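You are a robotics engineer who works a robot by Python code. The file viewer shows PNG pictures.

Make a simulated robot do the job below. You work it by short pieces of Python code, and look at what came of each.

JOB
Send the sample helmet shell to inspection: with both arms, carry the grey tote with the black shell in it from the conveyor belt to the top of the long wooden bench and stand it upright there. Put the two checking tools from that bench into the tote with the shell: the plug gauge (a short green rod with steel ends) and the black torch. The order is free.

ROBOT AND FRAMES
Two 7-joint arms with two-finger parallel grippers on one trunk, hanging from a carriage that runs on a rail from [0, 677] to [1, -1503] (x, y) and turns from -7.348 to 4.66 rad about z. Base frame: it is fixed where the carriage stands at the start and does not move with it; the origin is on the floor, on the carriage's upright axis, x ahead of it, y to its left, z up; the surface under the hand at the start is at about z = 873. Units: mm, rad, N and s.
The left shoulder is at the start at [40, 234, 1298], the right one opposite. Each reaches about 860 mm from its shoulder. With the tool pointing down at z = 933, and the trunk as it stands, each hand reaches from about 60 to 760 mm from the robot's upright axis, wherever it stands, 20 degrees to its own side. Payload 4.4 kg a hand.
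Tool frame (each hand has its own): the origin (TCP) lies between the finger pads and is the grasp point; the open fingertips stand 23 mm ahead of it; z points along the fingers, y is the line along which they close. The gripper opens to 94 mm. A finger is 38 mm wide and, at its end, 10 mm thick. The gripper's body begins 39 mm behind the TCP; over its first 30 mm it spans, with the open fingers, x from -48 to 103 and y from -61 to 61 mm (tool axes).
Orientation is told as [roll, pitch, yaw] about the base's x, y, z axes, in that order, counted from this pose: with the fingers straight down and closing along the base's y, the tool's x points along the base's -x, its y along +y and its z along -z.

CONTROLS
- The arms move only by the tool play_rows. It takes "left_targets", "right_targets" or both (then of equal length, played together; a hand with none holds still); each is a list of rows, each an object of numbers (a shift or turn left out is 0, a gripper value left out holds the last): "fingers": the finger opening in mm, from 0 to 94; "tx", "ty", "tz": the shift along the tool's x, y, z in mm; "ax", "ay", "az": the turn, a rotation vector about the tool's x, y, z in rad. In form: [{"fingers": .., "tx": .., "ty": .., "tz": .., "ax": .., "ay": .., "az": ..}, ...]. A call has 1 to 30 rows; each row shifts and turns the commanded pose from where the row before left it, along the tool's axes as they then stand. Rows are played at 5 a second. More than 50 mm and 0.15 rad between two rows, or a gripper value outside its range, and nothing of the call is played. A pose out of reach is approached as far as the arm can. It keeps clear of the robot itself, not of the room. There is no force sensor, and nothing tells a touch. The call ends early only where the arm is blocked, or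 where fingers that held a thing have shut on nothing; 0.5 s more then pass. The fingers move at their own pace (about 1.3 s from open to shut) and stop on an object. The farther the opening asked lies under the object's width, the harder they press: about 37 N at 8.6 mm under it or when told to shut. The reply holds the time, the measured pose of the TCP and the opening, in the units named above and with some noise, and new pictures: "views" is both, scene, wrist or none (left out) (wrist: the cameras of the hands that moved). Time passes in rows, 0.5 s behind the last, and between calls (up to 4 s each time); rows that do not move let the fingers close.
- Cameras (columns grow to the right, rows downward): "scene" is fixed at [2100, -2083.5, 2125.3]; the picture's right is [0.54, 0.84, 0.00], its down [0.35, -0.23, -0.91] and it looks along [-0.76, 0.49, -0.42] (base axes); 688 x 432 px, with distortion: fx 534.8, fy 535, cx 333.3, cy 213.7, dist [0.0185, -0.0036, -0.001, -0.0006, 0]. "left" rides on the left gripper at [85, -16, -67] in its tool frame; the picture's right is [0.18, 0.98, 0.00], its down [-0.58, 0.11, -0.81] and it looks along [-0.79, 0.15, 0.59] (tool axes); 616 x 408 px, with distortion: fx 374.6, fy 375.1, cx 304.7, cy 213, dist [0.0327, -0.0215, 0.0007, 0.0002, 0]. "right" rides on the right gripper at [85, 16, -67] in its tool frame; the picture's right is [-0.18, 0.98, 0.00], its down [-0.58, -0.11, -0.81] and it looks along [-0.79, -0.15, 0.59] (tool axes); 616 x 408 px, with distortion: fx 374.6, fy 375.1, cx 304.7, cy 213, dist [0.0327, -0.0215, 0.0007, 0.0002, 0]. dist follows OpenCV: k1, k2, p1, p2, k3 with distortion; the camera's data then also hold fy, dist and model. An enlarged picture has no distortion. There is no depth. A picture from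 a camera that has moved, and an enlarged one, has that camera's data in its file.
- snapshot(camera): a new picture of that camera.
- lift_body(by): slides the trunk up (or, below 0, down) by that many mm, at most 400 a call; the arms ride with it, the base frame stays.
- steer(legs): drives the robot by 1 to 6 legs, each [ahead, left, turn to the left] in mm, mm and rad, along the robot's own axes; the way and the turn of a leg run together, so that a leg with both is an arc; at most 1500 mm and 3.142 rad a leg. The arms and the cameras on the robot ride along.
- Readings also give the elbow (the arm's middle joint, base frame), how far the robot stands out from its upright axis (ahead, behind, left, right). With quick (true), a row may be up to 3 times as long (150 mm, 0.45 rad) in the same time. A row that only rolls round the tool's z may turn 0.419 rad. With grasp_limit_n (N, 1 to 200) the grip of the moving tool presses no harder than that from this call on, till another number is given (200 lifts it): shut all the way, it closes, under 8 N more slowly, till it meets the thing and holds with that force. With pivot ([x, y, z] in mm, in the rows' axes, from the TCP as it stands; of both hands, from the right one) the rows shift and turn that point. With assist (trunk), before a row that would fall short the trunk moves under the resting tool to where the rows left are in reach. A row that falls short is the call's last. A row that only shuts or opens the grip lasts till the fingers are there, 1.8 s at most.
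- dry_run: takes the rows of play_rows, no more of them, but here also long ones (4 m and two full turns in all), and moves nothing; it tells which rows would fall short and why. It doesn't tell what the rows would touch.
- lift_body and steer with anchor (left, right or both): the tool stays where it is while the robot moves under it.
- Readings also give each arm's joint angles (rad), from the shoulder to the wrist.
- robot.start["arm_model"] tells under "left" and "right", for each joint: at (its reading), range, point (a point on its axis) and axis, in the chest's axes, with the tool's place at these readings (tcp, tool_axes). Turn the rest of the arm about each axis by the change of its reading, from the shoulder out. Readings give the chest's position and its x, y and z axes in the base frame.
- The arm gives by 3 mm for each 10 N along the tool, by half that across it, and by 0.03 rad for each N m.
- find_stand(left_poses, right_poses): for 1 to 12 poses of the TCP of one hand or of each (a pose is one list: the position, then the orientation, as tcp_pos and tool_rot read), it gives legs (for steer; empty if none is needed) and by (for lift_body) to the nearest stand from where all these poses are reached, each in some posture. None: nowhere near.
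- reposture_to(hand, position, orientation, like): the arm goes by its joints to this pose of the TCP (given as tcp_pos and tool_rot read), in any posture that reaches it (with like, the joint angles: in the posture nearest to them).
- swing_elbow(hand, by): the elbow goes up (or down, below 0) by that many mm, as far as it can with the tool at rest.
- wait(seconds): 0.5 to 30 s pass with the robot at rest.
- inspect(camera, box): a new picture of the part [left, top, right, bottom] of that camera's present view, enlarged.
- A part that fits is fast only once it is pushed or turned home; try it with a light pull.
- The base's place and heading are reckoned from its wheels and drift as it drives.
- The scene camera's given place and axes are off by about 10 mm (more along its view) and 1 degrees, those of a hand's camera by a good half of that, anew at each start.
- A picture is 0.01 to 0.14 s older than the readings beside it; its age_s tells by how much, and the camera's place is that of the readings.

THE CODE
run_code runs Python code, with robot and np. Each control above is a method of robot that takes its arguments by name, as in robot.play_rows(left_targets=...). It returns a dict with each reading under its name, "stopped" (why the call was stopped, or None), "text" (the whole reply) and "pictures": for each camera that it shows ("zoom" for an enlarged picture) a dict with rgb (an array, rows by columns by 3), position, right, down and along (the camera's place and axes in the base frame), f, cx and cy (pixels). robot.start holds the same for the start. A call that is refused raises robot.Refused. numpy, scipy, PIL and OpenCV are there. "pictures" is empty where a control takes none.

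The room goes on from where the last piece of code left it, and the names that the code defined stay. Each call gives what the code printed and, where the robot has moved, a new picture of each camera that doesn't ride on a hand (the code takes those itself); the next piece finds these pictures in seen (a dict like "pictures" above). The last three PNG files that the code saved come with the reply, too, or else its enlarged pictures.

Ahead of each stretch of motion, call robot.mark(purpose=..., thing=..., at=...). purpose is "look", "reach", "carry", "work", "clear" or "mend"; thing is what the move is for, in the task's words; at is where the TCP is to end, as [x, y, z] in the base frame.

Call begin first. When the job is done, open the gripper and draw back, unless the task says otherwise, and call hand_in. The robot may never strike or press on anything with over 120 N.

Request:
begin()

```text
The code runs in /workdir/runs/start0.
time: 0.0
left_tcp_pos: [406.5, 298.8, 1351.5]
left_tool_rot: [-0.002, -0.001, 0.002]
left_finger_gap: 93.8
left_joint angles: [1.829, 1.037, -1.229, 2.012, 1.962, -2.011, 1.087]
left_elbow: [247.5, 543.0, 1363.6]
right_tcp_pos: [619.8, -36.6, 1373.6]
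right_tool_rot: [-0.001, 0.0, 0.001]
right_finger_gap: 93.7
right_joint angles: [1.892, 0.108, -1.41, 0.904, -1.431, 1.916, -2.295]
right_elbow: [396.9, -246.4, 1419.7]
trunk travel left (down, up): [-435.0, 335.0]
robot x, y, heading: [2.5, 0.1, -0.002]
stands out: [675.0, 94.0, 619.0, 321.0]
chest position: [-0.8, -0.3, 1298.1]
chest axes: [[1.0, 0.0, 0.0], [0.0, 1.0, 0.0], [0.0, 0.0, 1.0]]
at 0 s; pictures: scene
```

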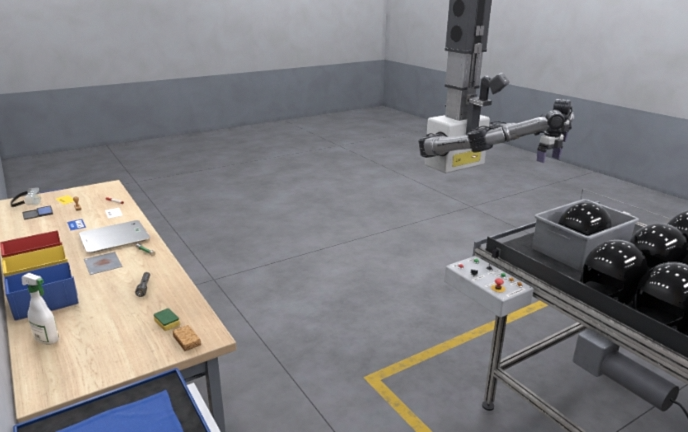

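```python
from PIL import Image
import json
print(robot.start.keys())
print(robot.start['arm_model'])
p=robot.start['pictures']['scene']
print({k:v for k,v in p.items() if k!='rgb'})
def save(p,n): Image.fromarray(np.asarray(p['rgb']).astype('uint8')).save(n)
r=robot.inspect(camera='scene',box=[500,160,688,300]); save(r['pictures']['zoom'],'a.png'); print({k:v for k,v in r['pictures']['zoom'].items() if k!='rgb'}, r['pictures']['zoom']['rgb'].shape)
zt=r['pictures']['zoom']
r=robot.snapshot(camera='left'); L0=r['pictures']['left']; save(L0,'b.png')
r=robot.snapshot(camera='right'); R0=r['pictures']['right']; save(R0,'c.png')
print({k:v for k,v in L0.items() if k!='rgb'})
print({k:v for k,v in R0.items() if k!='rgb'})
```

```text
dict_keys(['stopped', 'text', 'time', 'left_tcp_pos', 'left_tool_rot', 'left_finger_gap', 'left_joint angles', 'left_elbow', 'right_tcp_pos', 'right_tool_rot', 'right_finger_gap', 'right_joint angles', 'right_elbow', 'trunk travel left (down, up)', 'robot x, y, heading', 'stands out', 'chest position', 'chest axes', 'pictures', 'arm_model'])
{'left': {'at': [1.8298, 1.03707, -1.22889, 2.01202, 1.96158, -2.0101, 1.08769], 'range': [[-1.15192, 2.96706], [-0.40143, 2.56563], [-2.56563, 2.56563], [0.03491, 2.51327], [-2.86234, 2.86234], [-2.00713, 2.00713], [-3.00197, 3.00197]], 'point': [[40.0, 161.4, 0.0], [40.0, 234.4, 0.0], [95.2, 331.1, 14.7], [246.0, 541.8, 65.4], [313.1, 476.3, 120.5], [406.3, 299.0, 214.7], [406.4, 299.0, 159.7]], 'axis': [[0.0, -1.0, 0.0], [-0.2562, 0.0, 0.9666], [-0.4917, -0.8609, -0.1303], [0.5204, -0.1706, -0.8367], [-0.4213, 0.801, -0.4253], [-0.885, -0.4656, -0.0002], [-0.0002, -0.0001, 1.0]], 'slides': [False, False, False, False, False, False, False], 'tcp': [406.4, 299.0, 52.7], 'tool_axes': [[-1.0, -0.0012, -0.0002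], [-0.0012, 1.0, 0.0001], [0.0002, 0.0001, -1.0]]}, 'right': {'at': [1.89124, 0.10804, -1.41023, 0.90391, -1.43047, 1.9169, -2.29546], 'range': [[-1.15192, 2.96706], [-0.40143, 2.56563], [-2.56563, 2.56563], [0.03491, 2.51327], [-2.86234, 2.86234], [-2.00713, 2.00713], [-3.00197, 3.00197]], 'point': [[40.0, -161.4, 0.0], [40.0, -234.3, 0.0], [146.0, -246.5, 35.2], [394.9, -244.0, 123.1], [482.1, -192.3, 162.6], [620.1, -36.4, 237.7], [620.1, -36.4, 182.7]], 'axis': [[0.0, -1.0, 0.0], [0.3151, 0.0, -0.9491], [0.9435, -0.1078, 0.3132], [-0.3274, -0.159, 0.9314], [0.6234, 0.7044, 0.3394], [-0.7488, 0.6628, 0.0001], [0.0, 0.0001, -1.0]], 'slides': [False, False, False, False, False, False, False], 'tcp': [620.1, -36.4, 75.7], 'tool_axes': [[-1.0, -0.0002, 0.0], [-0.0002, 1.0, 0.0001], [0.0, 0.0001, -1.0]]}}
{'position': array([ 2100. , -2083.5,  2125.3]), 'right': array([0.5402, 0.8416, 0.    ]), 'down': array([ 0.3537, -0.227 , -0.9074]), 'along': array([-0.7636,  0.4901, -0.4203]), 'f': 534.8, 'cx': 333.3, 'cy': 213.7, 'fy': 535.0, 'dist': array([ 0.0185, -0.0036, -0.001 , -0.0006,  0.    ]), 'model': 'radial', 'age_s': 0.124}
{'position': array([ 2100. , -2083.5,  2125.3]), 'right': array([0.5402, 0.8416, 0.    ]), 'down': array([ 0.3537, -0.227 , -0.9074]), 'along': array([-0.7636,  0.4901, -0.4203]), 'f': 1658.4, 'cx': -412.9, 'cy': 165.8, 'age_s': 0.124} (433, 688, 3)
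{'position': array([ 322.6,  282.7, 1418.9]), 'right': array([-1.837e-01,  9.830e-01, -1.000e-04]), 'down': array([0.5809, 0.1086, 0.8066]), 'along': array([ 0.7929,  0.1482, -0.591 ]), 'f': 374.6, 'cx': 304.7, 'cy': 213.0, 'fy': 375.1, 'dist': array([ 0.0327, -0.0215,  0.0007,  0.0002,  0.    ]), 'model': 'radial', 'age_s': 0.042}
{'position': array([ 534.5,  -20.3, 1441.2]), 'right': array([ 1.832e-01,  9.830e-01, -1.000e-04]), 'down': array([ 0.5808, -0.1082,  0.8068]), 'along': array([ 0.7932, -0.1479, -0.5908]), 'f': 374.6, 'cx': 304.7, 'cy': 213.0, 'fy': 375.1, 'dist': array([ 0.0327, -0.0215,  0.0007,  0.0002,  0.    ]), 'model': 'radial', 'age_s': 0.03}
at 0 s; pictures: a.png, b.png, c.png
```

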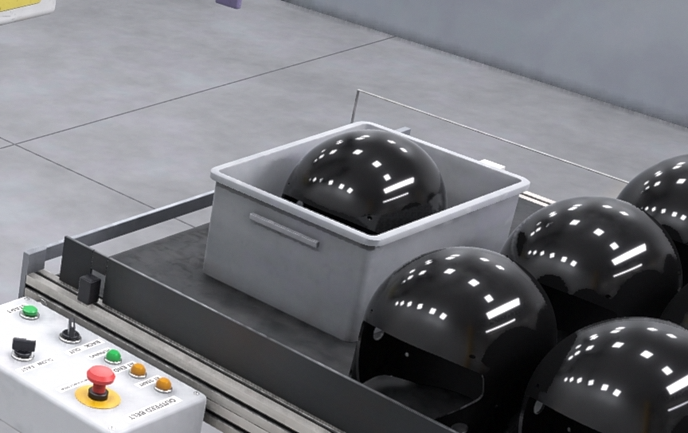

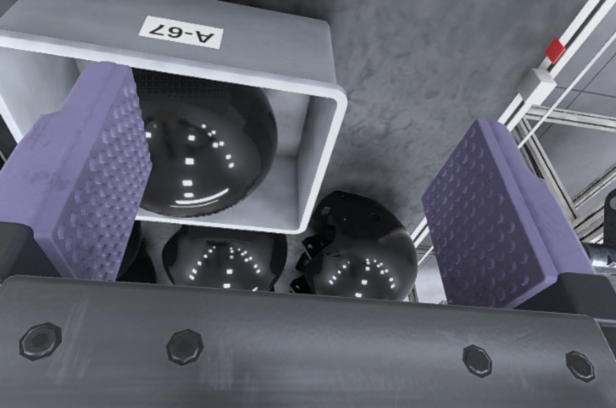

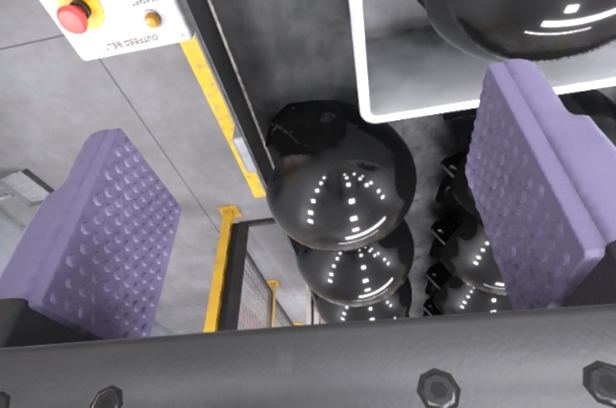

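```python
import cv2
from scipy.spatial.transform import Rotation as Rot
def ray(p,u,v):
    if 'dist' in p:
        K=np.array([[p['f'],0,p['cx']],[0,p.get('fy',p['f']),p['cy']],[0,0,1]])
        x,y=cv2.undistortPoints(np.array([[[u,v]]],float),K,np.array(p['dist'])).ravel()
    else:
        x,y=(u-p['cx'])/p['f'],(v-p['cy'])/p.get('fy',p['f'])
    d=np.array(p['along'])+x*np.array(p['right'])+y*np.array(p['down'])
    return np.array(p['position'],float),d/np.linalg.norm(d)
def atz(p,u,v,z):
    o,d=ray(p,u,v); return o+d*(z-o[2])/d[2]
def proj(p,X):
    X=np.atleast_2d(X)-np.array(p['position'])
    c=np.stack([X@p['right'],X@p['down'],X@p['along']],1)
    K=np.array([[p['f'],0,p['cx']],[0,p.get('fy',p['f']),p['cy']],[0,0,1]])
    return cv2.projectPoints(c,np.zeros(3),np.zeros(3),K,np.array(p.get('dist',np.zeros(5)),float))[0].reshape(-1,2)
def tri(*obs):
    A=np.zeros((3,3));b=np.zeros(3);rs=[]
    for p,u,v in obs:
        o,d=ray(p,u,v);M=np.eye(3)-np.outer(d,d);A+=M;b+=M@o;rs.append((o,M))
    X=np.linalg.solve(A,b)
    return X.round(1),[round(np.linalg.norm(M@(X-o)),1) for o,M in rs]
def zoom(cam,box,n):
    z=robot.inspect(camera=cam,box=box)['pictures']['zoom']; save(z,n); return z
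np.set_printoptions(suppress=True,precision=3)
S0=robot.start['pictures']['scene']
zb=zoom('scene',[0,170,260,432],'a.png')
zb2=zoom('scene',[70,210,200,310],'b.png')
zt2=zoom('scene',[525,185,650,280],'c.png')
```

```text
at 0 s; pictures: a.png, b.png, c.png
```

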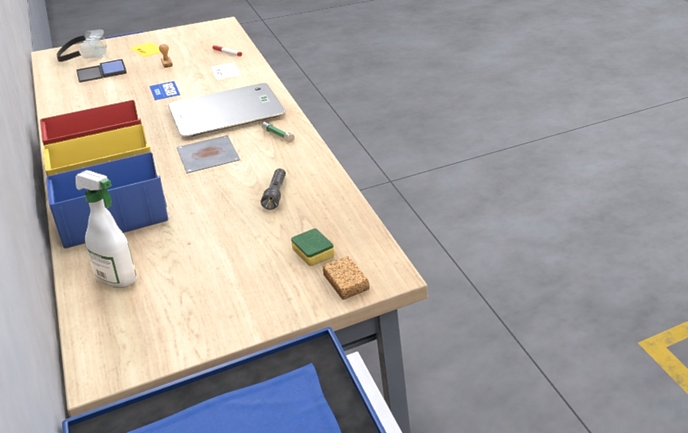

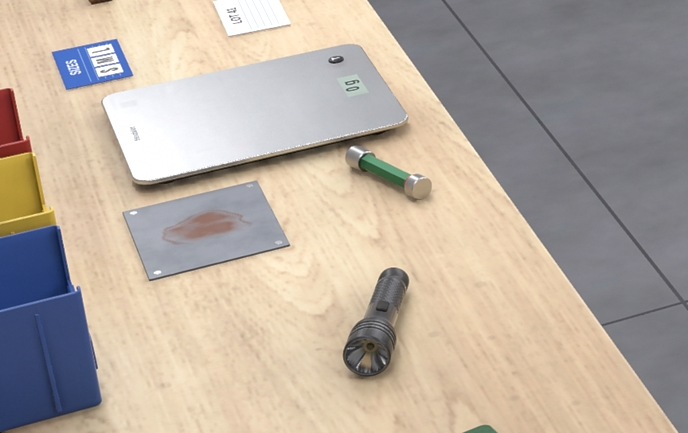

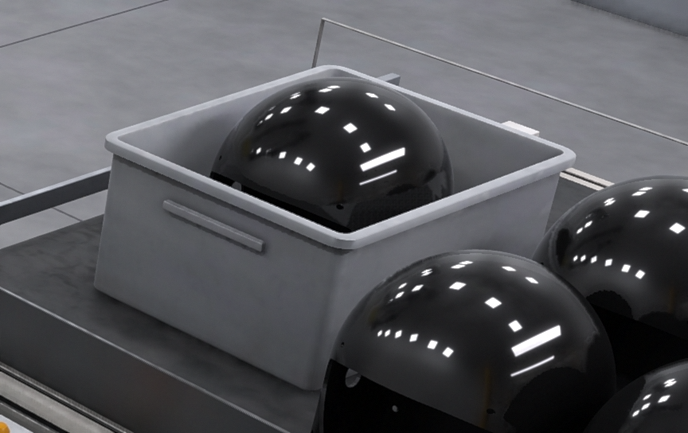

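```python
print('B',tri((zt2,327,64),(L0,349,92)))
print('C',tri((zt2,579,152),(L0,305,235)))
print('D',tri((zt2,346,241),(R0,362,124)))
for z in (1030,1040,1050,1060):
    print(z,[atz(zt2,u,v,z).round() for u,v in [(102,137),(327,64),(579,152),(346,241)]])
print('bottom',[atz(zt2,u,v,873).round() for u,v in [(94,288),(312,391)]])
for z in (750,800,850,900):
    print(z,[atz(zb,u,v,z).round() for u,v in [(235,17),(427,285),(32,53),(67,409)]])
zl=zoom('left',[200,0,440,260],'a.png')
zr=zoom('right',[300,0,616,200],'b.png')
zs=zoom('scene',[140,320,280,432],'c.png')
```

```text
B (array([ 624.4,  407.1, 1003.2]), [np.float64(16.8), np.float64(16.8)])
C (array([ 935. ,  400. , 1021.2]), [np.float64(4.9), np.float64(4.9)])
D (array([ 920.1,    3.8, 1017.6]), [np.float64(14.4), np.float64(14.4)])
1030 [array([ 648.,    2., 1030.]), array([ 657.,  378., 1030.]), array([ 942.,  391., 1030.]), array([ 934.,    4., 1030.])]
1040 [array([ 661.,  -17., 1040.]), array([ 670.,  355., 1040.]), array([ 953.,  369., 1040.]), array([ 944.,  -15., 1040.])]
1050 [array([ 675.,  -36., 1050.]), array([ 683.,  333., 1050.]), array([ 963.,  346., 1050.]), array([ 955.,  -34., 1050.])]
1060 [array([ 688.,  -56., 1060.]), array([ 697.,  310., 1060.]), array([ 974.,  323., 1060.]), array([ 965.,  -54., 1060.])]
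bottom [array([687., -23., 873.]), array([944., -16., 873.])]
750 [array([-1684., -1445.,   750.]), array([  426., -1475.,   750.]), array([-1711., -2197.,   750.]), array([  398., -2247.,   750.])]
800 [array([-1546., -1468.,   800.]), array([  487., -1497.,   800.]), array([-1573., -2193.,   800.]), array([  460., -2241.,   800.])]
850 [array([-1409., -1492.,   850.]), array([  547., -1519.,   850.]), array([-1434., -2189.,   850.]), array([  522., -2235.,   850.])]
900 [array([-1271., -1515.,   900.]), array([  608., -1541.,   900.]), array([-1296., -2185.,   900.]), array([  584., -2229.,   900.])]
at 0 s; pictures: a.png, b.png, c.png
```

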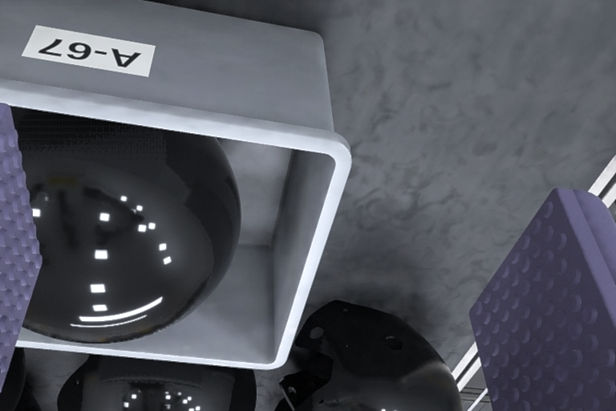

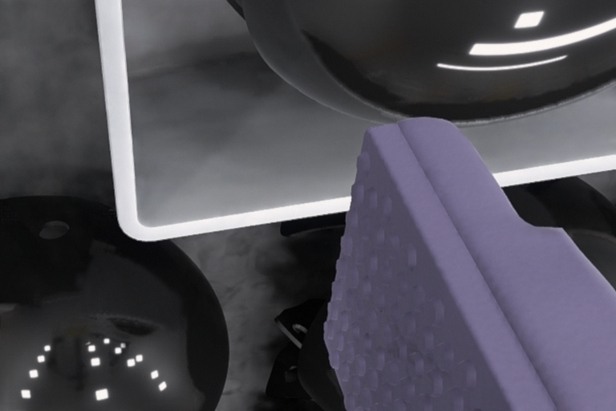

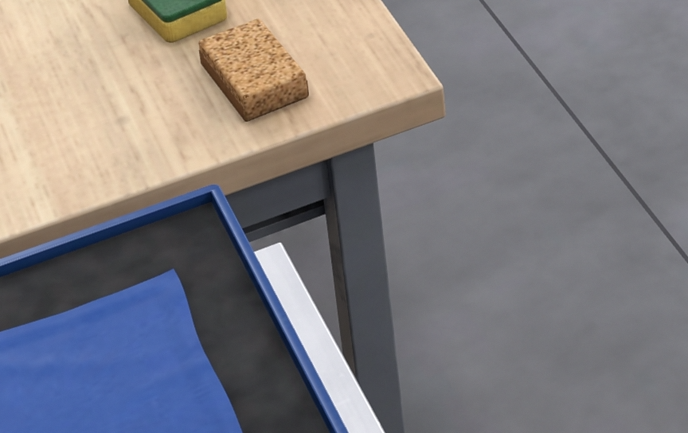

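```python
for z in (1013,1023,1033,1043,1053,1063):
    print(z,'L',[atz(zl,u,v,z).round() for u,v in [(0,82),(357,137),(284,370),(24,350)]],'R',[atz(zr,u,v,z).round() for u,v in [(95,0),(120,245),(350,210),(616,172)]])
print('bottomB',atz(zl,324,33,873), atz(zl,160,3,873))
zg=zoom('scene',[515,90,600,175],'a.png')
def Rtool(rpy): return Rot.from_euler('xyz',rpy).as_matrix()@np.diag([-1,1,-1.])
for h in ('left','right'):
    P=np.array(robot.start[h+'_tcp_pos']);R=Rtool(robot.start[h+'_tool_rot'])
    print(h,proj(zg,[P+R@np.array([0,s*52,23]) for s in (-1,1)]))
zc=zoom('scene',[400,0,620,200],'b.png')
zd=zoom('scene',[430,200,688,432],'c.png')
```

```text
1013 L [array([ 597.,  124., 1013.]), array([ 595.,  392., 1013.]), array([ 938.,  398., 1013.]), array([ 952.,   86., 1013.])] R [array([ 733.,   -9., 1013.]), array([ 911.,   -7., 1013.]), array([ 909.,  156., 1013.]), array([ 909.,  327., 1013.])]
1023 L [array([ 591.,  128., 1023.]), array([ 588.,  390., 1023.]), array([ 923.,  395., 1023.]), array([ 936.,   90., 1023.])] R [array([ 729.,   -9., 1023.]), array([ 902.,   -7., 1023.]), array([ 900.,  152., 1023.]), array([ 900.,  319., 1023.])]
1033 L [array([ 584.,  131., 1033.]), array([ 581.,  387., 1033.]), array([ 908.,  392., 1033.]), array([ 921.,   95., 1033.])] R [array([ 724.,  -10., 1033.]), array([ 893.,   -7., 1033.]), array([ 891.,  148., 1033.]), array([ 891.,  310., 1033.])]
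1043 L [array([ 577.,  135., 1043.]), array([ 574.,  384., 1043.]), array([ 893.,  389., 1043.]), array([ 905.,  100., 1043.])] R [array([ 719.,  -10., 1043.]), array([ 885.,   -8., 1043.]), array([ 883.,  144., 1043.]), array([ 882.,  302., 1043.])]
1053 L [array([ 570.,  139., 1053.]), array([ 568.,  382., 1053.]), array([ 877.,  387., 1053.]), array([ 890.,  105., 1053.])] R [array([ 715.,  -10., 1053.]), array([ 876.,   -8., 1053.]), array([ 874.,  139., 1053.]), array([ 874.,  294., 1053.])]
1063 L [array([ 564.,  143., 1063.]), array([ 561.,  379., 1063.]), array([ 862.,  384., 1063.]), array([ 874.,  110., 1063.])] R [array([ 710.,  -10., 1063.]), array([ 867.,   -8., 1063.]), array([ 865.,  135., 1063.]), array([ 865.,  286., 1063.])]
bottomB [587.222 369.581 873.   ] [588.082 221.542 873.   ]
left [[234.401 229.674]
 [300.313 214.176]]
right [[189.529 322.121]
 [265.406 302.539]]
at 0 s; pictures: a.png, b.png, c.png
```

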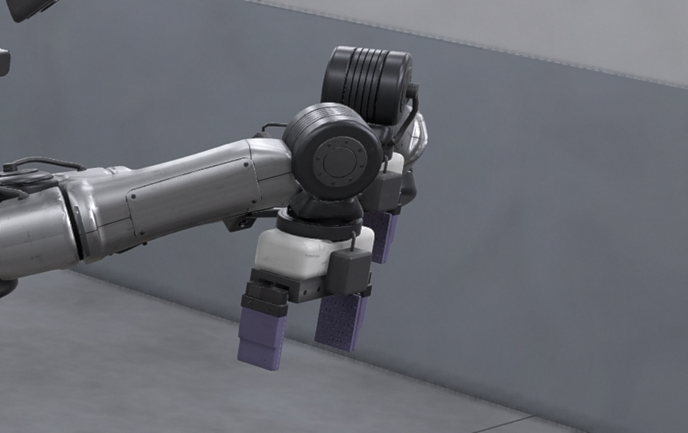

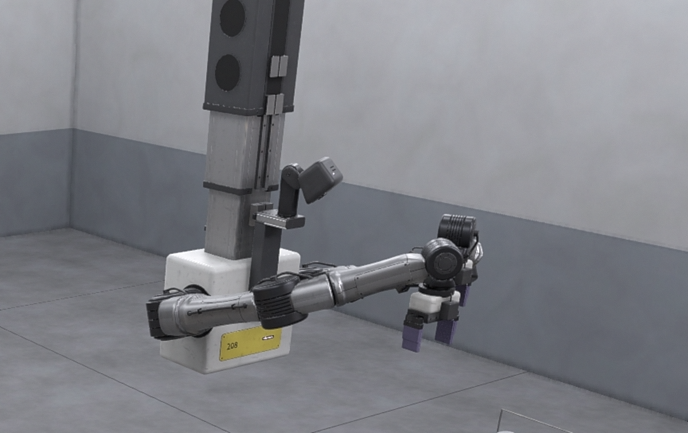

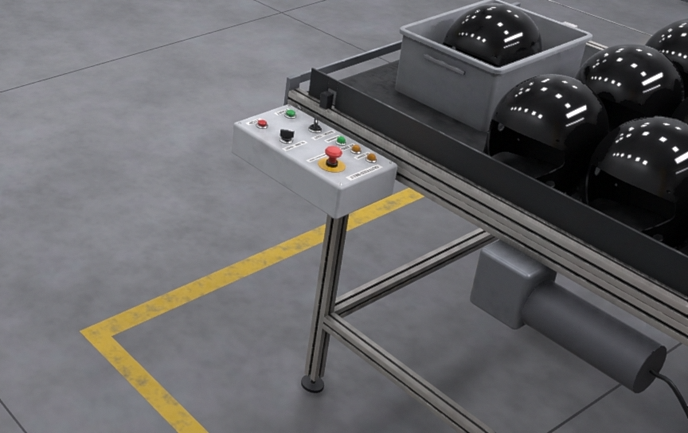

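```python
z1=zoom('scene',[0,0,344,216],'a.png')
z2=zoom('scene',[150,216,494,432],'b.png')
z3=zoom('scene',[344,0,688,216],'c.png')
```

```text
at 0 s; pictures: a.png, b.png, c.png
```

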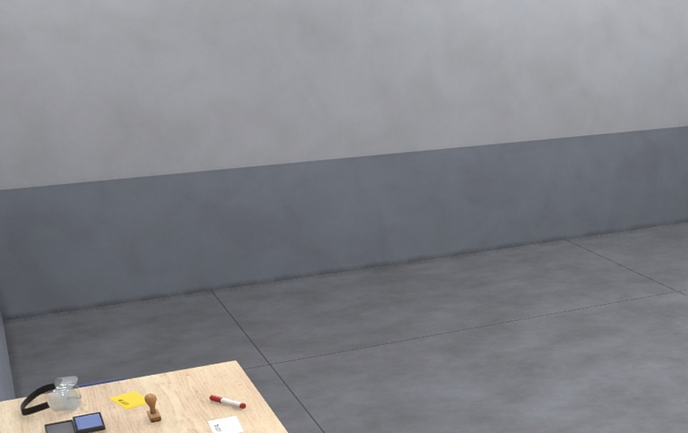

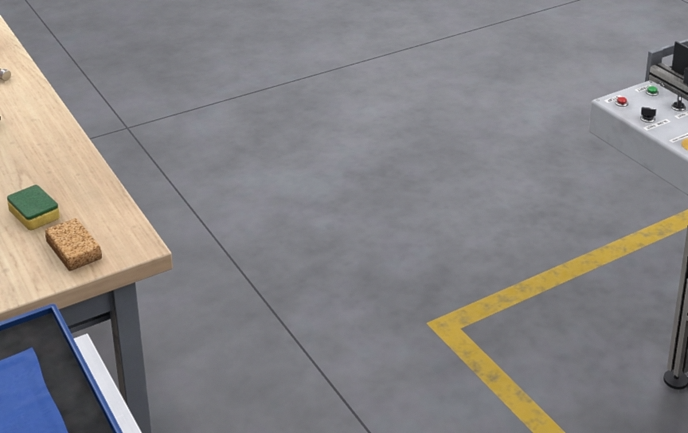

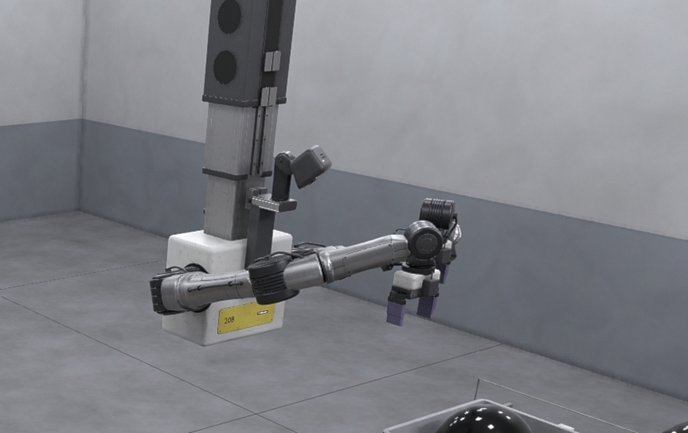

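```python
from scipy.optimize import least_squares
def corr(p,w,t):
    q=dict(p);R=Rot.from_rotvec(w).as_matrix()
    for k in ('right','down','along'): q[k]=R@np.array(p[k])
    q['position']=np.array(p['position'])+t
    return q
lines=[(z1,(0,189.5),(688,126),1),(z2,(25,0),(370,433),0),(z2,(93,138),(582,0),1),(z3,(83,119),(688,240),0),(z1,(212,290),(324,433),0),(z3,(82,5),(79,205),2)]
def res(x):
    r=[]
    w,t,psi=x[:3],x[3:6],x[6]
    Rz=Rot.from_euler('z',psi).as_matrix()
    for p,a,b,ax in lines:
        q=corr(p,w,t);d1=ray(q,*a)[1];d2=ray(q,*b)[1]
        n=np.cross(d1,Rz[:,ax]);n/=np.linalg.norm(n)
        r.append(n@d2*p['f']/(1.0 if ax<2 else 2))
    P=np.array(robot.start['right_tcp_pos']);R=Rtool(robot.start['right_tool_rot'])
    uv=proj(corr(zg,w,t),[P+R@np.array([0,s,23]) for s in (-57,47)])
    r+=list(((uv-np.array([[256,365],[333,346]]))/2).ravel())
    r+=list(t/10); r.append(psi/0.01)
    return r
s=least_squares(res,np.zeros(7),x_scale=[.01]*3+[10]*3+[.01]);print(s.x,np.round(s.fun,2))
SW,ST=s.x[:3],s.x[3:6]
C=lambda p:corr(p,SW,ST)
print('B',tri((C(zt2),327,64),(zl,357,137)))
print('C',tri((C(zt2),579,152),(zl,284,370)))
print('D',tri((C(zt2),346,241),(zr,120,245)))
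for z in (1030,1040,1050,1060):
    print(z,[atz(C(zt2),u,v,z).round() for u,v in [(102,137),(327,64),(579,152),(346,241)]])
print('bottom',[atz(C(zt2),u,v,873).round() for u,v in [(94,288),(312,391)]])
for z in (750,800,850,900):
    print(z,[atz(C(zb),u,v,z).round() for u,v in [(235,17),(427,285),(32,53),(67,409)]])
```

```text
[  0.008   0.016   0.023   1.008  -3.527 -11.202   0.003] [ 0.31 -0.96  0.53  0.04  1.59  1.94 -0.06  0.1   0.02  0.1   0.1  -0.35
 -1.12  0.3 ]
B (array([ 567.8,  381.1, 1050.4]), [np.float64(1.7), np.float64(1.7)])
C (array([ 866.4,  382.8, 1056.3]), [np.float64(3.9), np.float64(3.9)])
D (array([ 869.9,  -10.6, 1054.7]), [np.float64(4.2), np.float64(4.2)])
1030 [array([ 543.,   31., 1030.]), array([ 539.,  425., 1030.]), array([ 838.,  435., 1030.]), array([ 841.,   31., 1030.])]
1040 [array([ 557.,   11., 1040.]), array([ 553.,  402., 1040.]), array([ 849.,  412., 1040.]), array([ 853.,   11., 1040.])]
1050 [array([ 572.,   -8., 1050.]), array([ 568.,  379., 1050.]), array([ 861.,  389., 1050.]), array([ 865.,   -8., 1050.])]
1060 [array([ 586.,  -28., 1060.]), array([ 582.,  356., 1060.]), array([ 873.,  365., 1060.]), array([ 876.,  -28., 1060.])]
bottom [array([587.,  -1., 873.]), array([854.,   5., 873.])]
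750 [array([-1874., -1501.,   750.]), array([  366., -1496.,   750.]), array([-1867., -2283.,   750.]), array([  363., -2280.,   750.])]
800 [array([-1729., -1522.,   800.]), array([  429., -1518.,   800.]), array([-1722., -2276.,   800.]), array([  427., -2273.,   800.])]
850 [array([-1583., -1544.,   850.]), array([  493., -1540.,   850.]), array([-1576., -2269.,   850.]), array([  491., -2266.,   850.])]
900 [array([-1437., -1565.,   900.]), array([  557., -1561.,   900.]), array([-1431., -2261.,   900.]), array([  554., -2259.,   900.])]
at 0 s; pictures: none, as the robot has not moved
```

```python
def ortho(p,xr,yr,z,s=1.0,grid=100,n='a.png'):
    xs=np.arange(xr[0],xr[1],1/s);ys=np.arange(yr[1],yr[0],-1/s)
    X,Y=np.meshgrid(xs,ys);P=np.stack([X.ravel(),Y.ravel(),np.full(X.size,z)],1)
    D=P-np.array(p['position']);c=np.stack([D@p['right'],D@p['down'],D@p['along']],1)
    x=c[:,0]/c[:,2];y=c[:,1]/c[:,2]
    if 'dist' in p:
        k1,k2,p1,p2,k3=p['dist'];r2=x*x+y*y;f=1+k1*r2+k2*r2*r2
        x,y=x*f+2*p1*x*y+p2*(r2+2*x*x),y*f+p1*(r2+2*y*y)+2*p2*x*y
        x[r2>1.5]=-9
    u=(x*p['f']+p['cx']).reshape(X.shape).astype('float32');v=(y*p.get('fy',p['f'])+p['cy']).reshape(X.shape).astype('float32')
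    im=cv2.remap(np.asarray(p['rgb']).astype('uint8'),u,v,cv2.INTER_CUBIC).copy()
    ov=im.copy()
    for gx in range(int(np.ceil(xr[0]/grid)*grid),int(xr[1]),grid):
        i=int(round((gx-xr[0])*s));cv2.line(ov,(i,0),(i,im.shape[0]),(255,0,255),1);cv2.putText(im,str(gx),(i+2,12),0,.4,(255,0,0),1);cv2.putText(ov,str(gx),(i+2,12),0,.4,(255,0,0),1)
    for gy in range(int(np.ceil(yr[0]/grid)*grid),int(yr[1]),grid):
        j=int(round((yr[1]-gy)*s));cv2.line(ov,(0,j),(im.shape[1],j),(255,0,255),1);cv2.putText(im,str(gy),(2,j-2),0,.4,(255,0,0),1);cv2.putText(ov,str(gy),(2,j-2),0,.4,(255,0,0),1)
    im=cv2.addWeighted(im,.7,ov,.3,0)
    Image.fromarray(im).save(n);return im
zb3=zoom('scene',[0,210,250,420],'b.png')
ortho(C(zb3),(-800,600),(-2300,-1500),900,0.8,n='a.png');
```

```text
at 0 s; pictures: b.png, a.png
```

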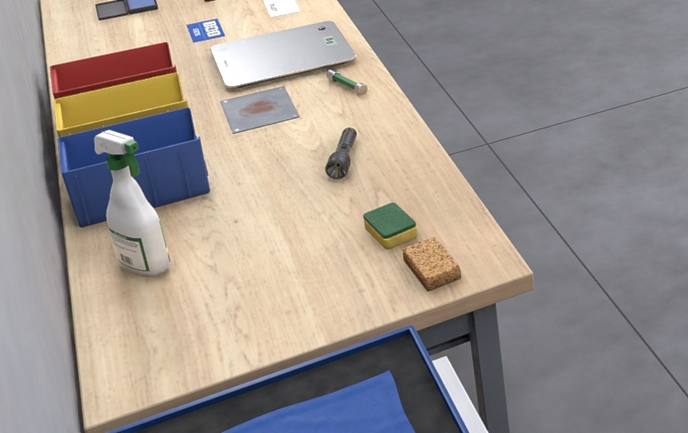

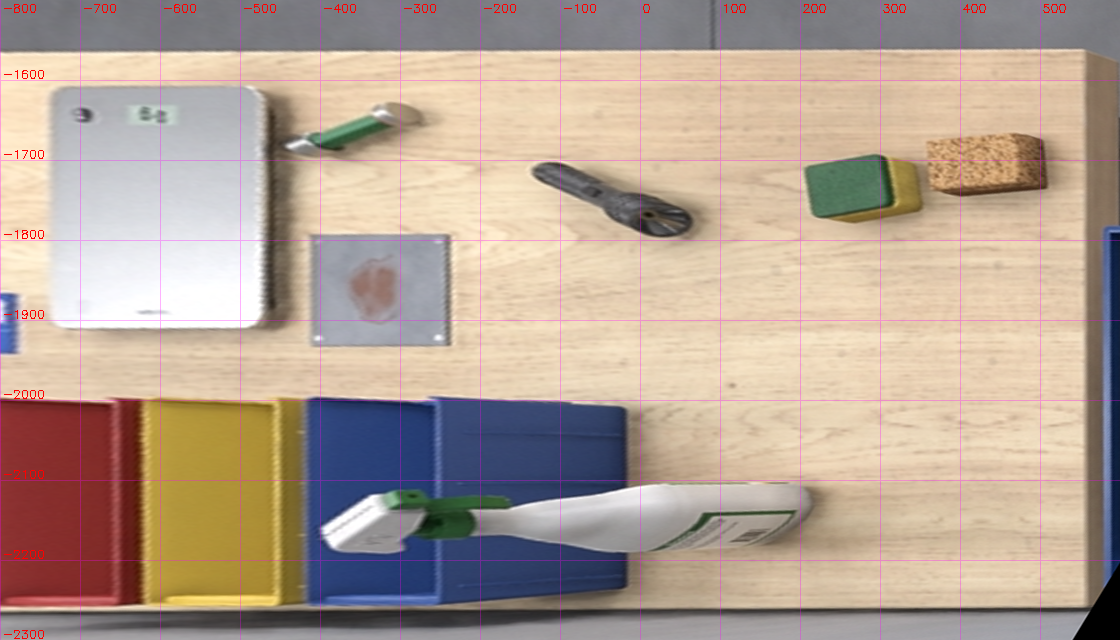

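```python
a=ortho(L0,(500,1000),(-80,460),1050,1.2,50,'a.png')
b=ortho(R0,(500,1000),(-80,460),1050,1.2,50,'a.png')
Image.fromarray(np.hstack([a,b])).save('a.png')
zt3=zoom('scene',[530,205,600,255],'b.png')
zl2=zoom('left',[60,20,360,250],'c.png')
```

```text
at 0 s; pictures: a.png, b.png, c.png
```

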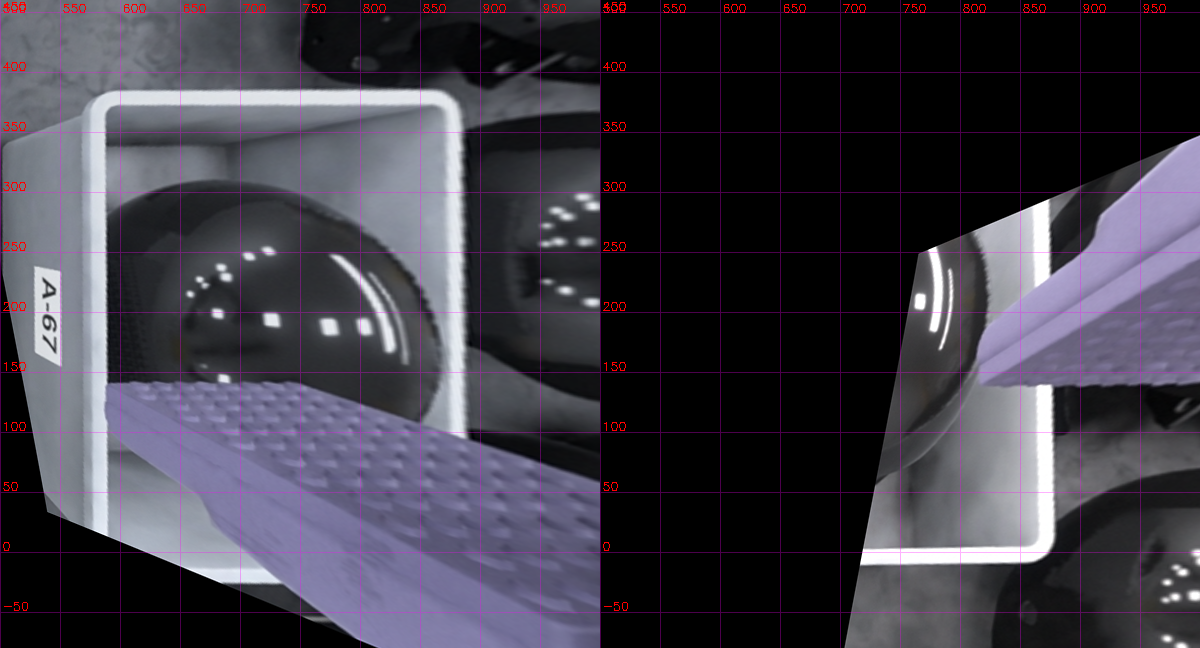

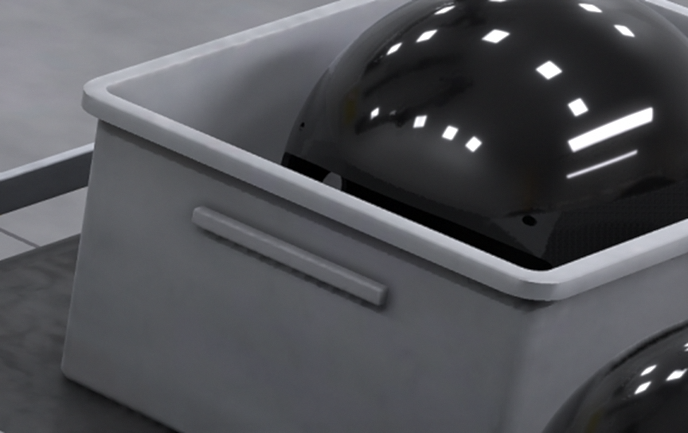

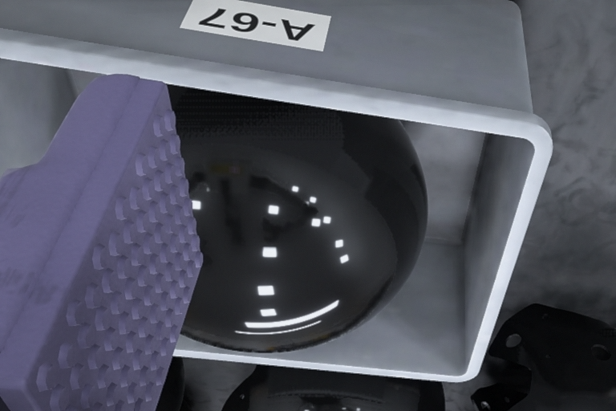

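```python
for h,p in (('left',L0),('right',R0)):
    P=np.array(robot.start[h+'_tcp_pos']);R=Rtool(robot.start[h+'_tool_rot'])
    print(h,proj(p,[P+R@np.array([x,y,23]) for y in (-47,47) for x in (19,-19)]).round(1).tolist())
f1=zoom('left',[60,40,200,200],'t.png');f2=zoom('left',[400,90,540,250],'t.png')
f3=zoom('right',[60,100,200,260],'t.png');f4=zoom('right',[420,40,560,200],'t.png')
print(f1['rgb'].shape)
Image.fromarray(np.hstack([f1['rgb'],f2['rgb']])).save('a.png');Image.fromarray(np.hstack([f3['rgb'],f4['rgb']])).save('b.png')
import os;os.remove('t.png')
print(robot.find_stand(left_poses=[[720,380,1040,0,0,0],[720,380,1250,0,0,0]],right_poses=[[720,-8,1040,0,0,0],[720,-8,1250,0,0,0]]))
```

```text
left [[145.3, 68.2], [162.6, 165.9], [469.9, 118.8], [417.0, 196.4]]
right [[141.2, 122.6], [193.6, 198.6], [461.9, 71.8], [445.5, 167.5]]
(411, 616, 3)
{'stopped': None, 'text': 'legs: None\nby: None', 'legs': None, 'by': None, 'pictures': {}}
at 0 s; pictures: scene, a.png, b.png
```

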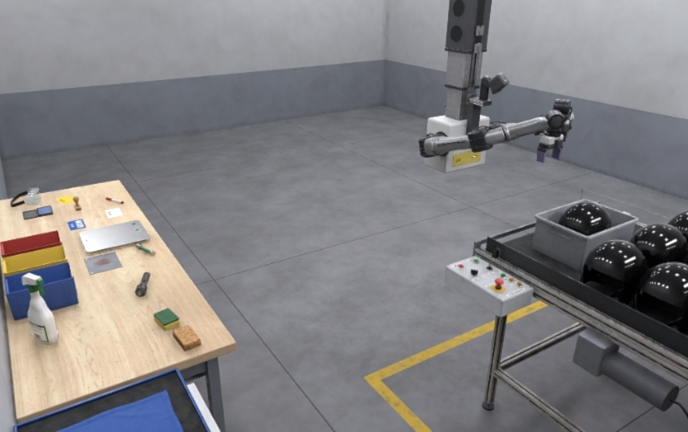

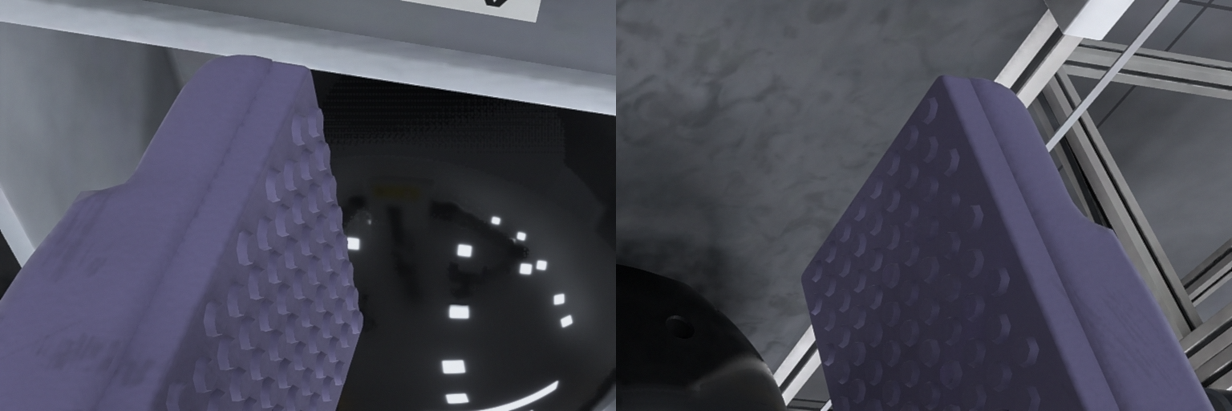

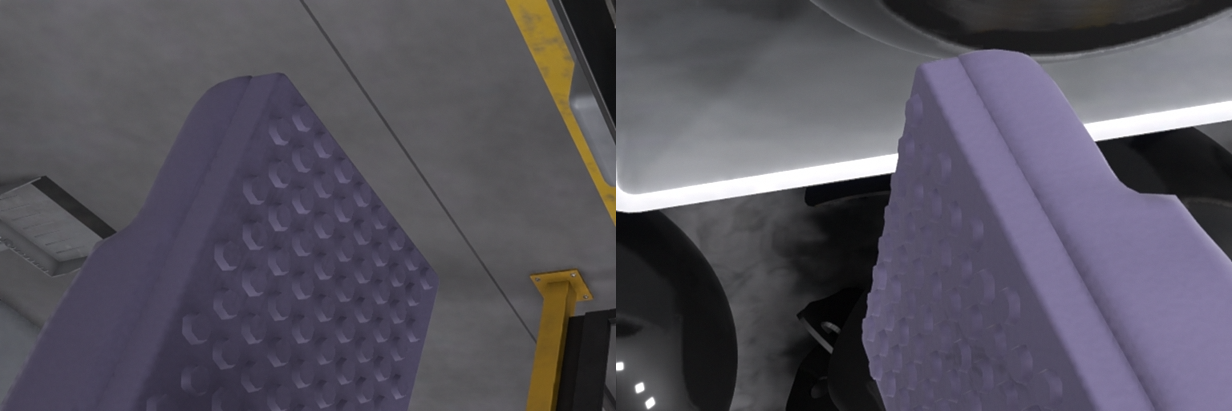

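```python
for lp,rp in [([[720,380,1040,0,0,0]],[[720,-8,1040,0,0,0]]),([[720,380,1100,0,0,0]],[[720,-8,1100,0,0,0]]),([[700,380,1040,0,0,0]],[[700,-8,1040,0,0,0]]),([[720,380,1040,0,-0.2,0]],[[720,-8,1040,0,-0.2,0]]),([[720,380,1040,0,-0.35,0]],[[720,-8,1040,0,-0.35,0]])]:
    print(lp,robot.find_stand(left_poses=lp,right_poses=rp)['text'])
AM=robot.start['arm_model']
def fk(h,q,full=False):
    m=AM[h];R=np.eye(3);t=np.zeros(3);pts=[]
    for i in range(7):
        a=np.array(m['axis'][i]);a=a/np.linalg.norm(a);p=np.array(m['point'][i])
        pts.append(R@p+t)
        Ri=Rot.from_rotvec(a*(q[i]-m['at'][i])).as_matrix()
        t=R@(p-Ri@p)+t;R=R@Ri
    P=R@np.array(m['tcp'])+t;RR=R@np.array(m['tool_axes']).T
    return (P,RR,pts) if full else (P,RR)
def ik(h,P,R,chest,head,q0):
    Rz=Rot.from_euler('z',head).as_matrix();Pc=Rz.T@(np.array(P)-np.array(chest));Rc=Rz.T@R
    lo,hi=np.array(AM[h]['range']).T
    q0=np.clip(q0,lo+1e-3,hi-1e-3)
    def f(q):
        p,r=fk(h,q);return np.r_[p-Pc,300*Rot.from_matrix(r@Rc.T).as_rotvec(),1.0*(q-q0)]
    s=least_squares(f,q0,bounds=(lo,hi));return s.x,np.linalg.norm(s.fun[:6]),Rz@fk(h,s.x,True)[2][3]+chest
for h,y in (('left',380),('right',-8)):
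    for z in (1040,1150,1250):
      for pit in (0,-0.2):
        print(h,z,pit,ik(h,[720,y,z],Rtool([0,pit,0]),[0,186,1298],0,np.array(AM[h]['at'])))
```

```text
[[720, 380, 1040, 0, 0, 0]] legs: None
by: None
[[720, 380, 1100, 0, 0, 0]] legs: None
by: None
[[700, 380, 1040, 0, 0, 0]] legs: [[-0.1, 150.0, 0.0]]
by: -100.0
[[720, 380, 1040, 0, -0.2, 0]] legs: [[-0.1, 150.0, 0.0]]
by: -100.0
[[720, 380, 1040, 0, -0.35, 0]] legs: [[-0.1, 150.0, 0.0]]
by: -100.0
left 1040 0 (array([ 1.432,  0.217, -1.577,  0.593,  1.525, -1.438,  0.38 ]), np.float64(0.03329156391203252), array([ 408.823,  470.477, 1246.347]))
left 1040 -0.2 (array([ 1.422,  0.361, -1.579,  0.91 ,  1.388, -1.269,  0.579]), np.float64(0.014107927779525903), array([ 397.366,  523.346, 1244.167]))
left 1150 0 (array([ 1.583,  0.255, -1.544,  0.676,  1.555, -1.599,  0.421]), np.float64(0.026591859775045548), array([ 410.214,  484.582, 1303.336]))
left 1150 -0.2 (array([ 1.572,  0.386, -1.535,  0.968,  1.441, -1.434,  0.587]), np.float64(0.012816541484446694), array([ 398.651,  532.535, 1299.439]))
left 1250 0 (array([ 1.727,  0.198, -1.53 ,  0.553,  1.591, -1.738,  0.359]), np.float64(0.03914616198497884), array([ 408.572,  463.599, 1357.122]))
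left 1250 -0.2 (array([ 1.714,  0.353, -1.506,  0.895,  1.501, -1.573,  0.54 ]), np.float64(0.015467842880732193), array([ 398.152,  520.706, 1351.594]))
right 1040 0 (array([ 1.431,  0.217, -1.573,  0.593, -1.62 ,  1.44 , -2.762]), np.float64(0.007794353728351164), array([ 408.794,  -98.292, 1246.104]))
right 1040 -0.2 (array([ 1.427,  0.361, -1.592,  0.91 , -1.743,  1.263, -2.562]), np.float64(0.003375226452681186), array([ 397.602, -151.213, 1245.742]))
right 1150 0 (array([ 1.582,  0.255, -1.542,  0.676, -1.589,  1.599, -2.72 ]), np.float64(0.005092761445006434), array([ 410.22 , -112.421, 1303.193]))
right 1150 -0.2 (array([ 1.576,  0.386, -1.545,  0.968, -1.693,  1.429, -2.554]), np.float64(0.002824802207254954), array([ 398.627, -160.464, 1300.777]))
right 1250 0 (array([ 1.724,  0.198, -1.521,  0.552, -1.56 ,  1.741, -2.782]), np.float64(0.010034179042339011), array([ 408.668,  -91.363, 1356.573]))
right 1250 -0.2 (array([ 1.715,  0.353, -1.509,  0.895, -1.638,  1.571, -2.601]), np.float64(0.002017900671114915), array([ 398.09 , -148.611, 1351.952]))
at 0 s; pictures: scene
```

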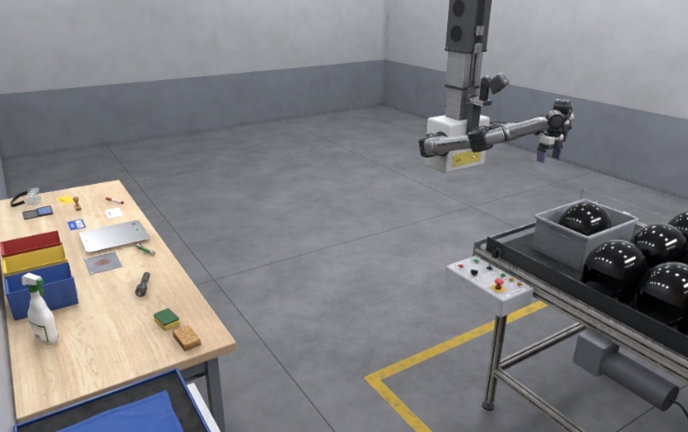

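```python
from scipy.spatial.transform import Slerp
from scipy.ndimage import gaussian_filter1d
ST8=dict(robot.start)
def upd(r,show=True):
    global ST8
    ST8.update({k:v for k,v in r.items() if k!='pictures'})
    if show: print(r['text'])
    return r
def pose(h): return np.array(ST8[h+'_tcp_pos'],float),Rtool(ST8[h+'_tool_rot'])
def dense(wps,blend=25):
    # wps: list of (P,R); returns dense smoothed path and its cost parameter (in rows at full speed)
    P=np.array([w[0] for w in wps],float);R=Rot.from_matrix([w[1] for w in wps])
    c=[max(np.linalg.norm(P[i+1]-P[i]),333*(R[i].inv()*R[i+1]).magnitude(),1e-3) for i in range(len(P)-1)]
    s=np.r_[0,np.cumsum(c)];u=np.linspace(0,s[-1],600)
    Pd=np.stack([np.interp(u,s,P[:,k]) for k in range(3)],1);Q=Slerp(s,R)(np.clip(u,0,s[-1])).as_quat()
    for i in range(1,len(Q)):
        if Q[i]@Q[i-1]<0:Q[i]*=-1
    if len(wps)>2 and blend>0:
        sg=min(blend/(s[-1]/600),120);X=np.hstack([Pd,Q])
        Xe=np.vstack([2*X[0]-X[:0:-1],X,2*X[-1]-X[-2::-1]]);X=gaussian_filter1d(Xe,sg,axis=0)[599:1199]
        Pd,Q=X[:,:3],X[:,3:]
    Rd=Rot.from_quat(Q)
    d=np.maximum(np.linalg.norm(np.diff(Pd,axis=0),axis=1),333*(Rd[:-1].inv()*Rd[1:]).magnitude())+1e-9
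    return Pd,Rd,np.r_[0,np.cumsum(d)]
def prof(n):
    k=np.arange(n)+.5;v=np.minimum(1,np.minimum(k,n-k)/2.5);return np.r_[0,np.cumsum(v)]/v.sum()
def mkrows(D,n,g=None):
    Pd,Rd,s=D;u=np.clip(prof(n)*s[-1],0,s[-1])
    P=np.stack([np.interp(u,s,Pd[:,k]) for k in range(3)],1);R=Slerp(s,Rd)(u);rows=[]
    for i in range(n):
        t=R[i].inv().apply(P[i+1]-P[i]);a=(R[i].inv()*R[i+1]).as_rotvec()
        row=dict(zip(('tx','ty','tz','ax','ay','az'),map(float,np.r_[t,a])))
        if g is not None: row['fingers']=float(g)
        rows.append(row)
    return rows,P,R
def plan(left=None,right=None,gl=None,gr=None,step=42,blend=25):
    D={h:dense([pose(h)]+list(w),blend) for h,w in (('left',left),('right',right)) if w}
    Lm=max(d[2][-1] for d in D.values());n=2
    while np.diff(prof(n)).max()*Lm>step:n+=1
    return {h+'_targets':mkrows(d,n,gl if h=='left' else gr)[0] for h,d in D.items()}
def go(views='wrist',kw={},**k):
    T=plan(**k);n=len(list(T.values())[0]);print('rows',n)
    for i in range(0,n,30):
        r=upd(robot.play_rows(**{a:b[i:i+30] for a,b in T.items()},views=views if i+30>=n else 'none',**kw),False)
        if r['stopped']: break
    print(r['text']);return r
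RG=Rtool([0,-0.12,0])
robot.mark(purpose='reach',thing='grey tote',at=[720,378,1040])
upd(robot.steer(legs=[[0,186,0]]))
print(robot.dry_run(**plan(left=[([690,378,1220],RG),([710,378,1115],RG)],right=[([695,-6,1230],RG),([710,-6,1115],RG)],gl=54,gr=54))['text'])
```

```text
time: 1.8
left_tcp_pos: [405.6, 478.2, 1350.6]
left_tool_rot: [-0.002, -0.001, 0.002]
left_finger_gap: 93.8
left_joint angles: [1.829, 1.037, -1.229, 2.012, 1.962, -2.011, 1.087]
left_elbow: [245.2, 719.5, 1364.8]
right_tcp_pos: [620.8, 142.5, 1373.6]
right_tool_rot: [-0.001, 0.0, 0.001]
right_finger_gap: 93.7
right_joint angles: [1.892, 0.108, -1.41, 0.904, -1.431, 1.916, -2.295]
right_elbow: [392.8, -64.3, 1421.4]
trunk travel left (down, up): [-435.0, 335.0]
robot x, y, heading: [-3.0, 181.1, 0.002]
stands out: [674.0, 94.0, 619.0, 321.0]
chest position: [0.1, 179.1, 1297.2]
chest axes: [[1.0, 0.0004, 0.0], [-0.0004, 1.0, 0.0002], [0.0, -0.0002, 1.0]]
every row is in reach
at 2 s; pictures: scene
```

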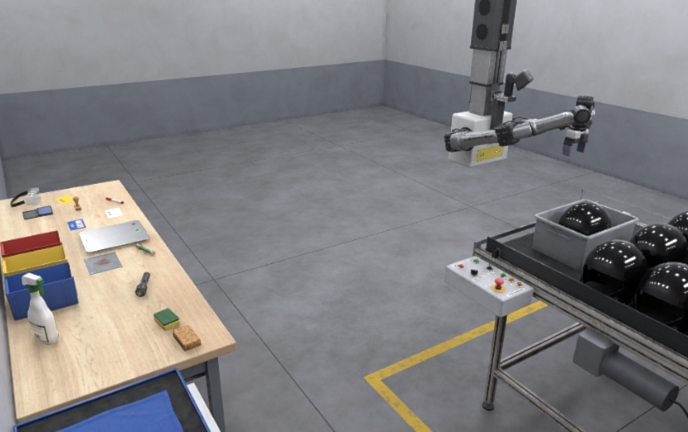

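```python
L1=robot.snapshot(camera='left')['pictures']['left'];R1=robot.snapshot(camera='right')['pictures']['right']
pose1={h:pose(h) for h in('left','right')}
zg1=zoom('scene',[535,90,620,175],'t.png');os.remove('t.png')
r=go(left=[([690,378,1220],RG),([710,378,1120],RG)],right=[([695,-6,1230],RG),([710,-6,1120],RG)],gl=54,gr=54)
L2,R2=r['pictures']['left'],r['pictures']['right'];pose2={h:pose(h) for h in('left','right')}
Image.fromarray(np.hstack([L1['rgb'],R1['rgb']])).save('a.png');Image.fromarray(np.hstack([L2['rgb'],R2['rgb']])).save('b.png')
zt4=zoom('scene',[520,150,660,280],'c.png')
```

```text
rows 13
time: 5.0
left_tcp_pos: [710.1, 380.3, 1120.0]
left_tool_rot: [0.001, -0.119, 0.003]
left_finger_gap: 54.0
left_joint angles: [1.553, 0.386, -1.592, 0.946, 1.508, -1.438, 0.567]
left_elbow: [398.7, 526.7, 1290.8]
right_tcp_pos: [708.7, -4.8, 1118.2]
right_tool_rot: [-0.002, -0.117, 0.001]
right_finger_gap: 54.0
right_joint angles: [1.557, 0.361, -1.606, 0.944, -1.625, 1.433, -2.555]
right_elbow: [398.9, -154.9, 1293.6]
left joints allow a turn about the tool's z of: [3.491, -2.443]
right joints allow a turn about the tool's z of: [5.585, -0.349]
trunk travel left (down, up): [-435.0, 335.0]
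robot x, y, heading: [-3.9, 180.2, -0.001]
stands out: [752.0, 94.0, 416.0, 408.0]
chest position: [0.1, 179.4, 1297.1]
chest axes: [[1.0, 0.0003, 0.0], [-0.0003, 1.0, -0.0001], [0.0, 0.0001, 1.0]]
at 5 s; pictures: scene, a.png, b.png, c.png
```

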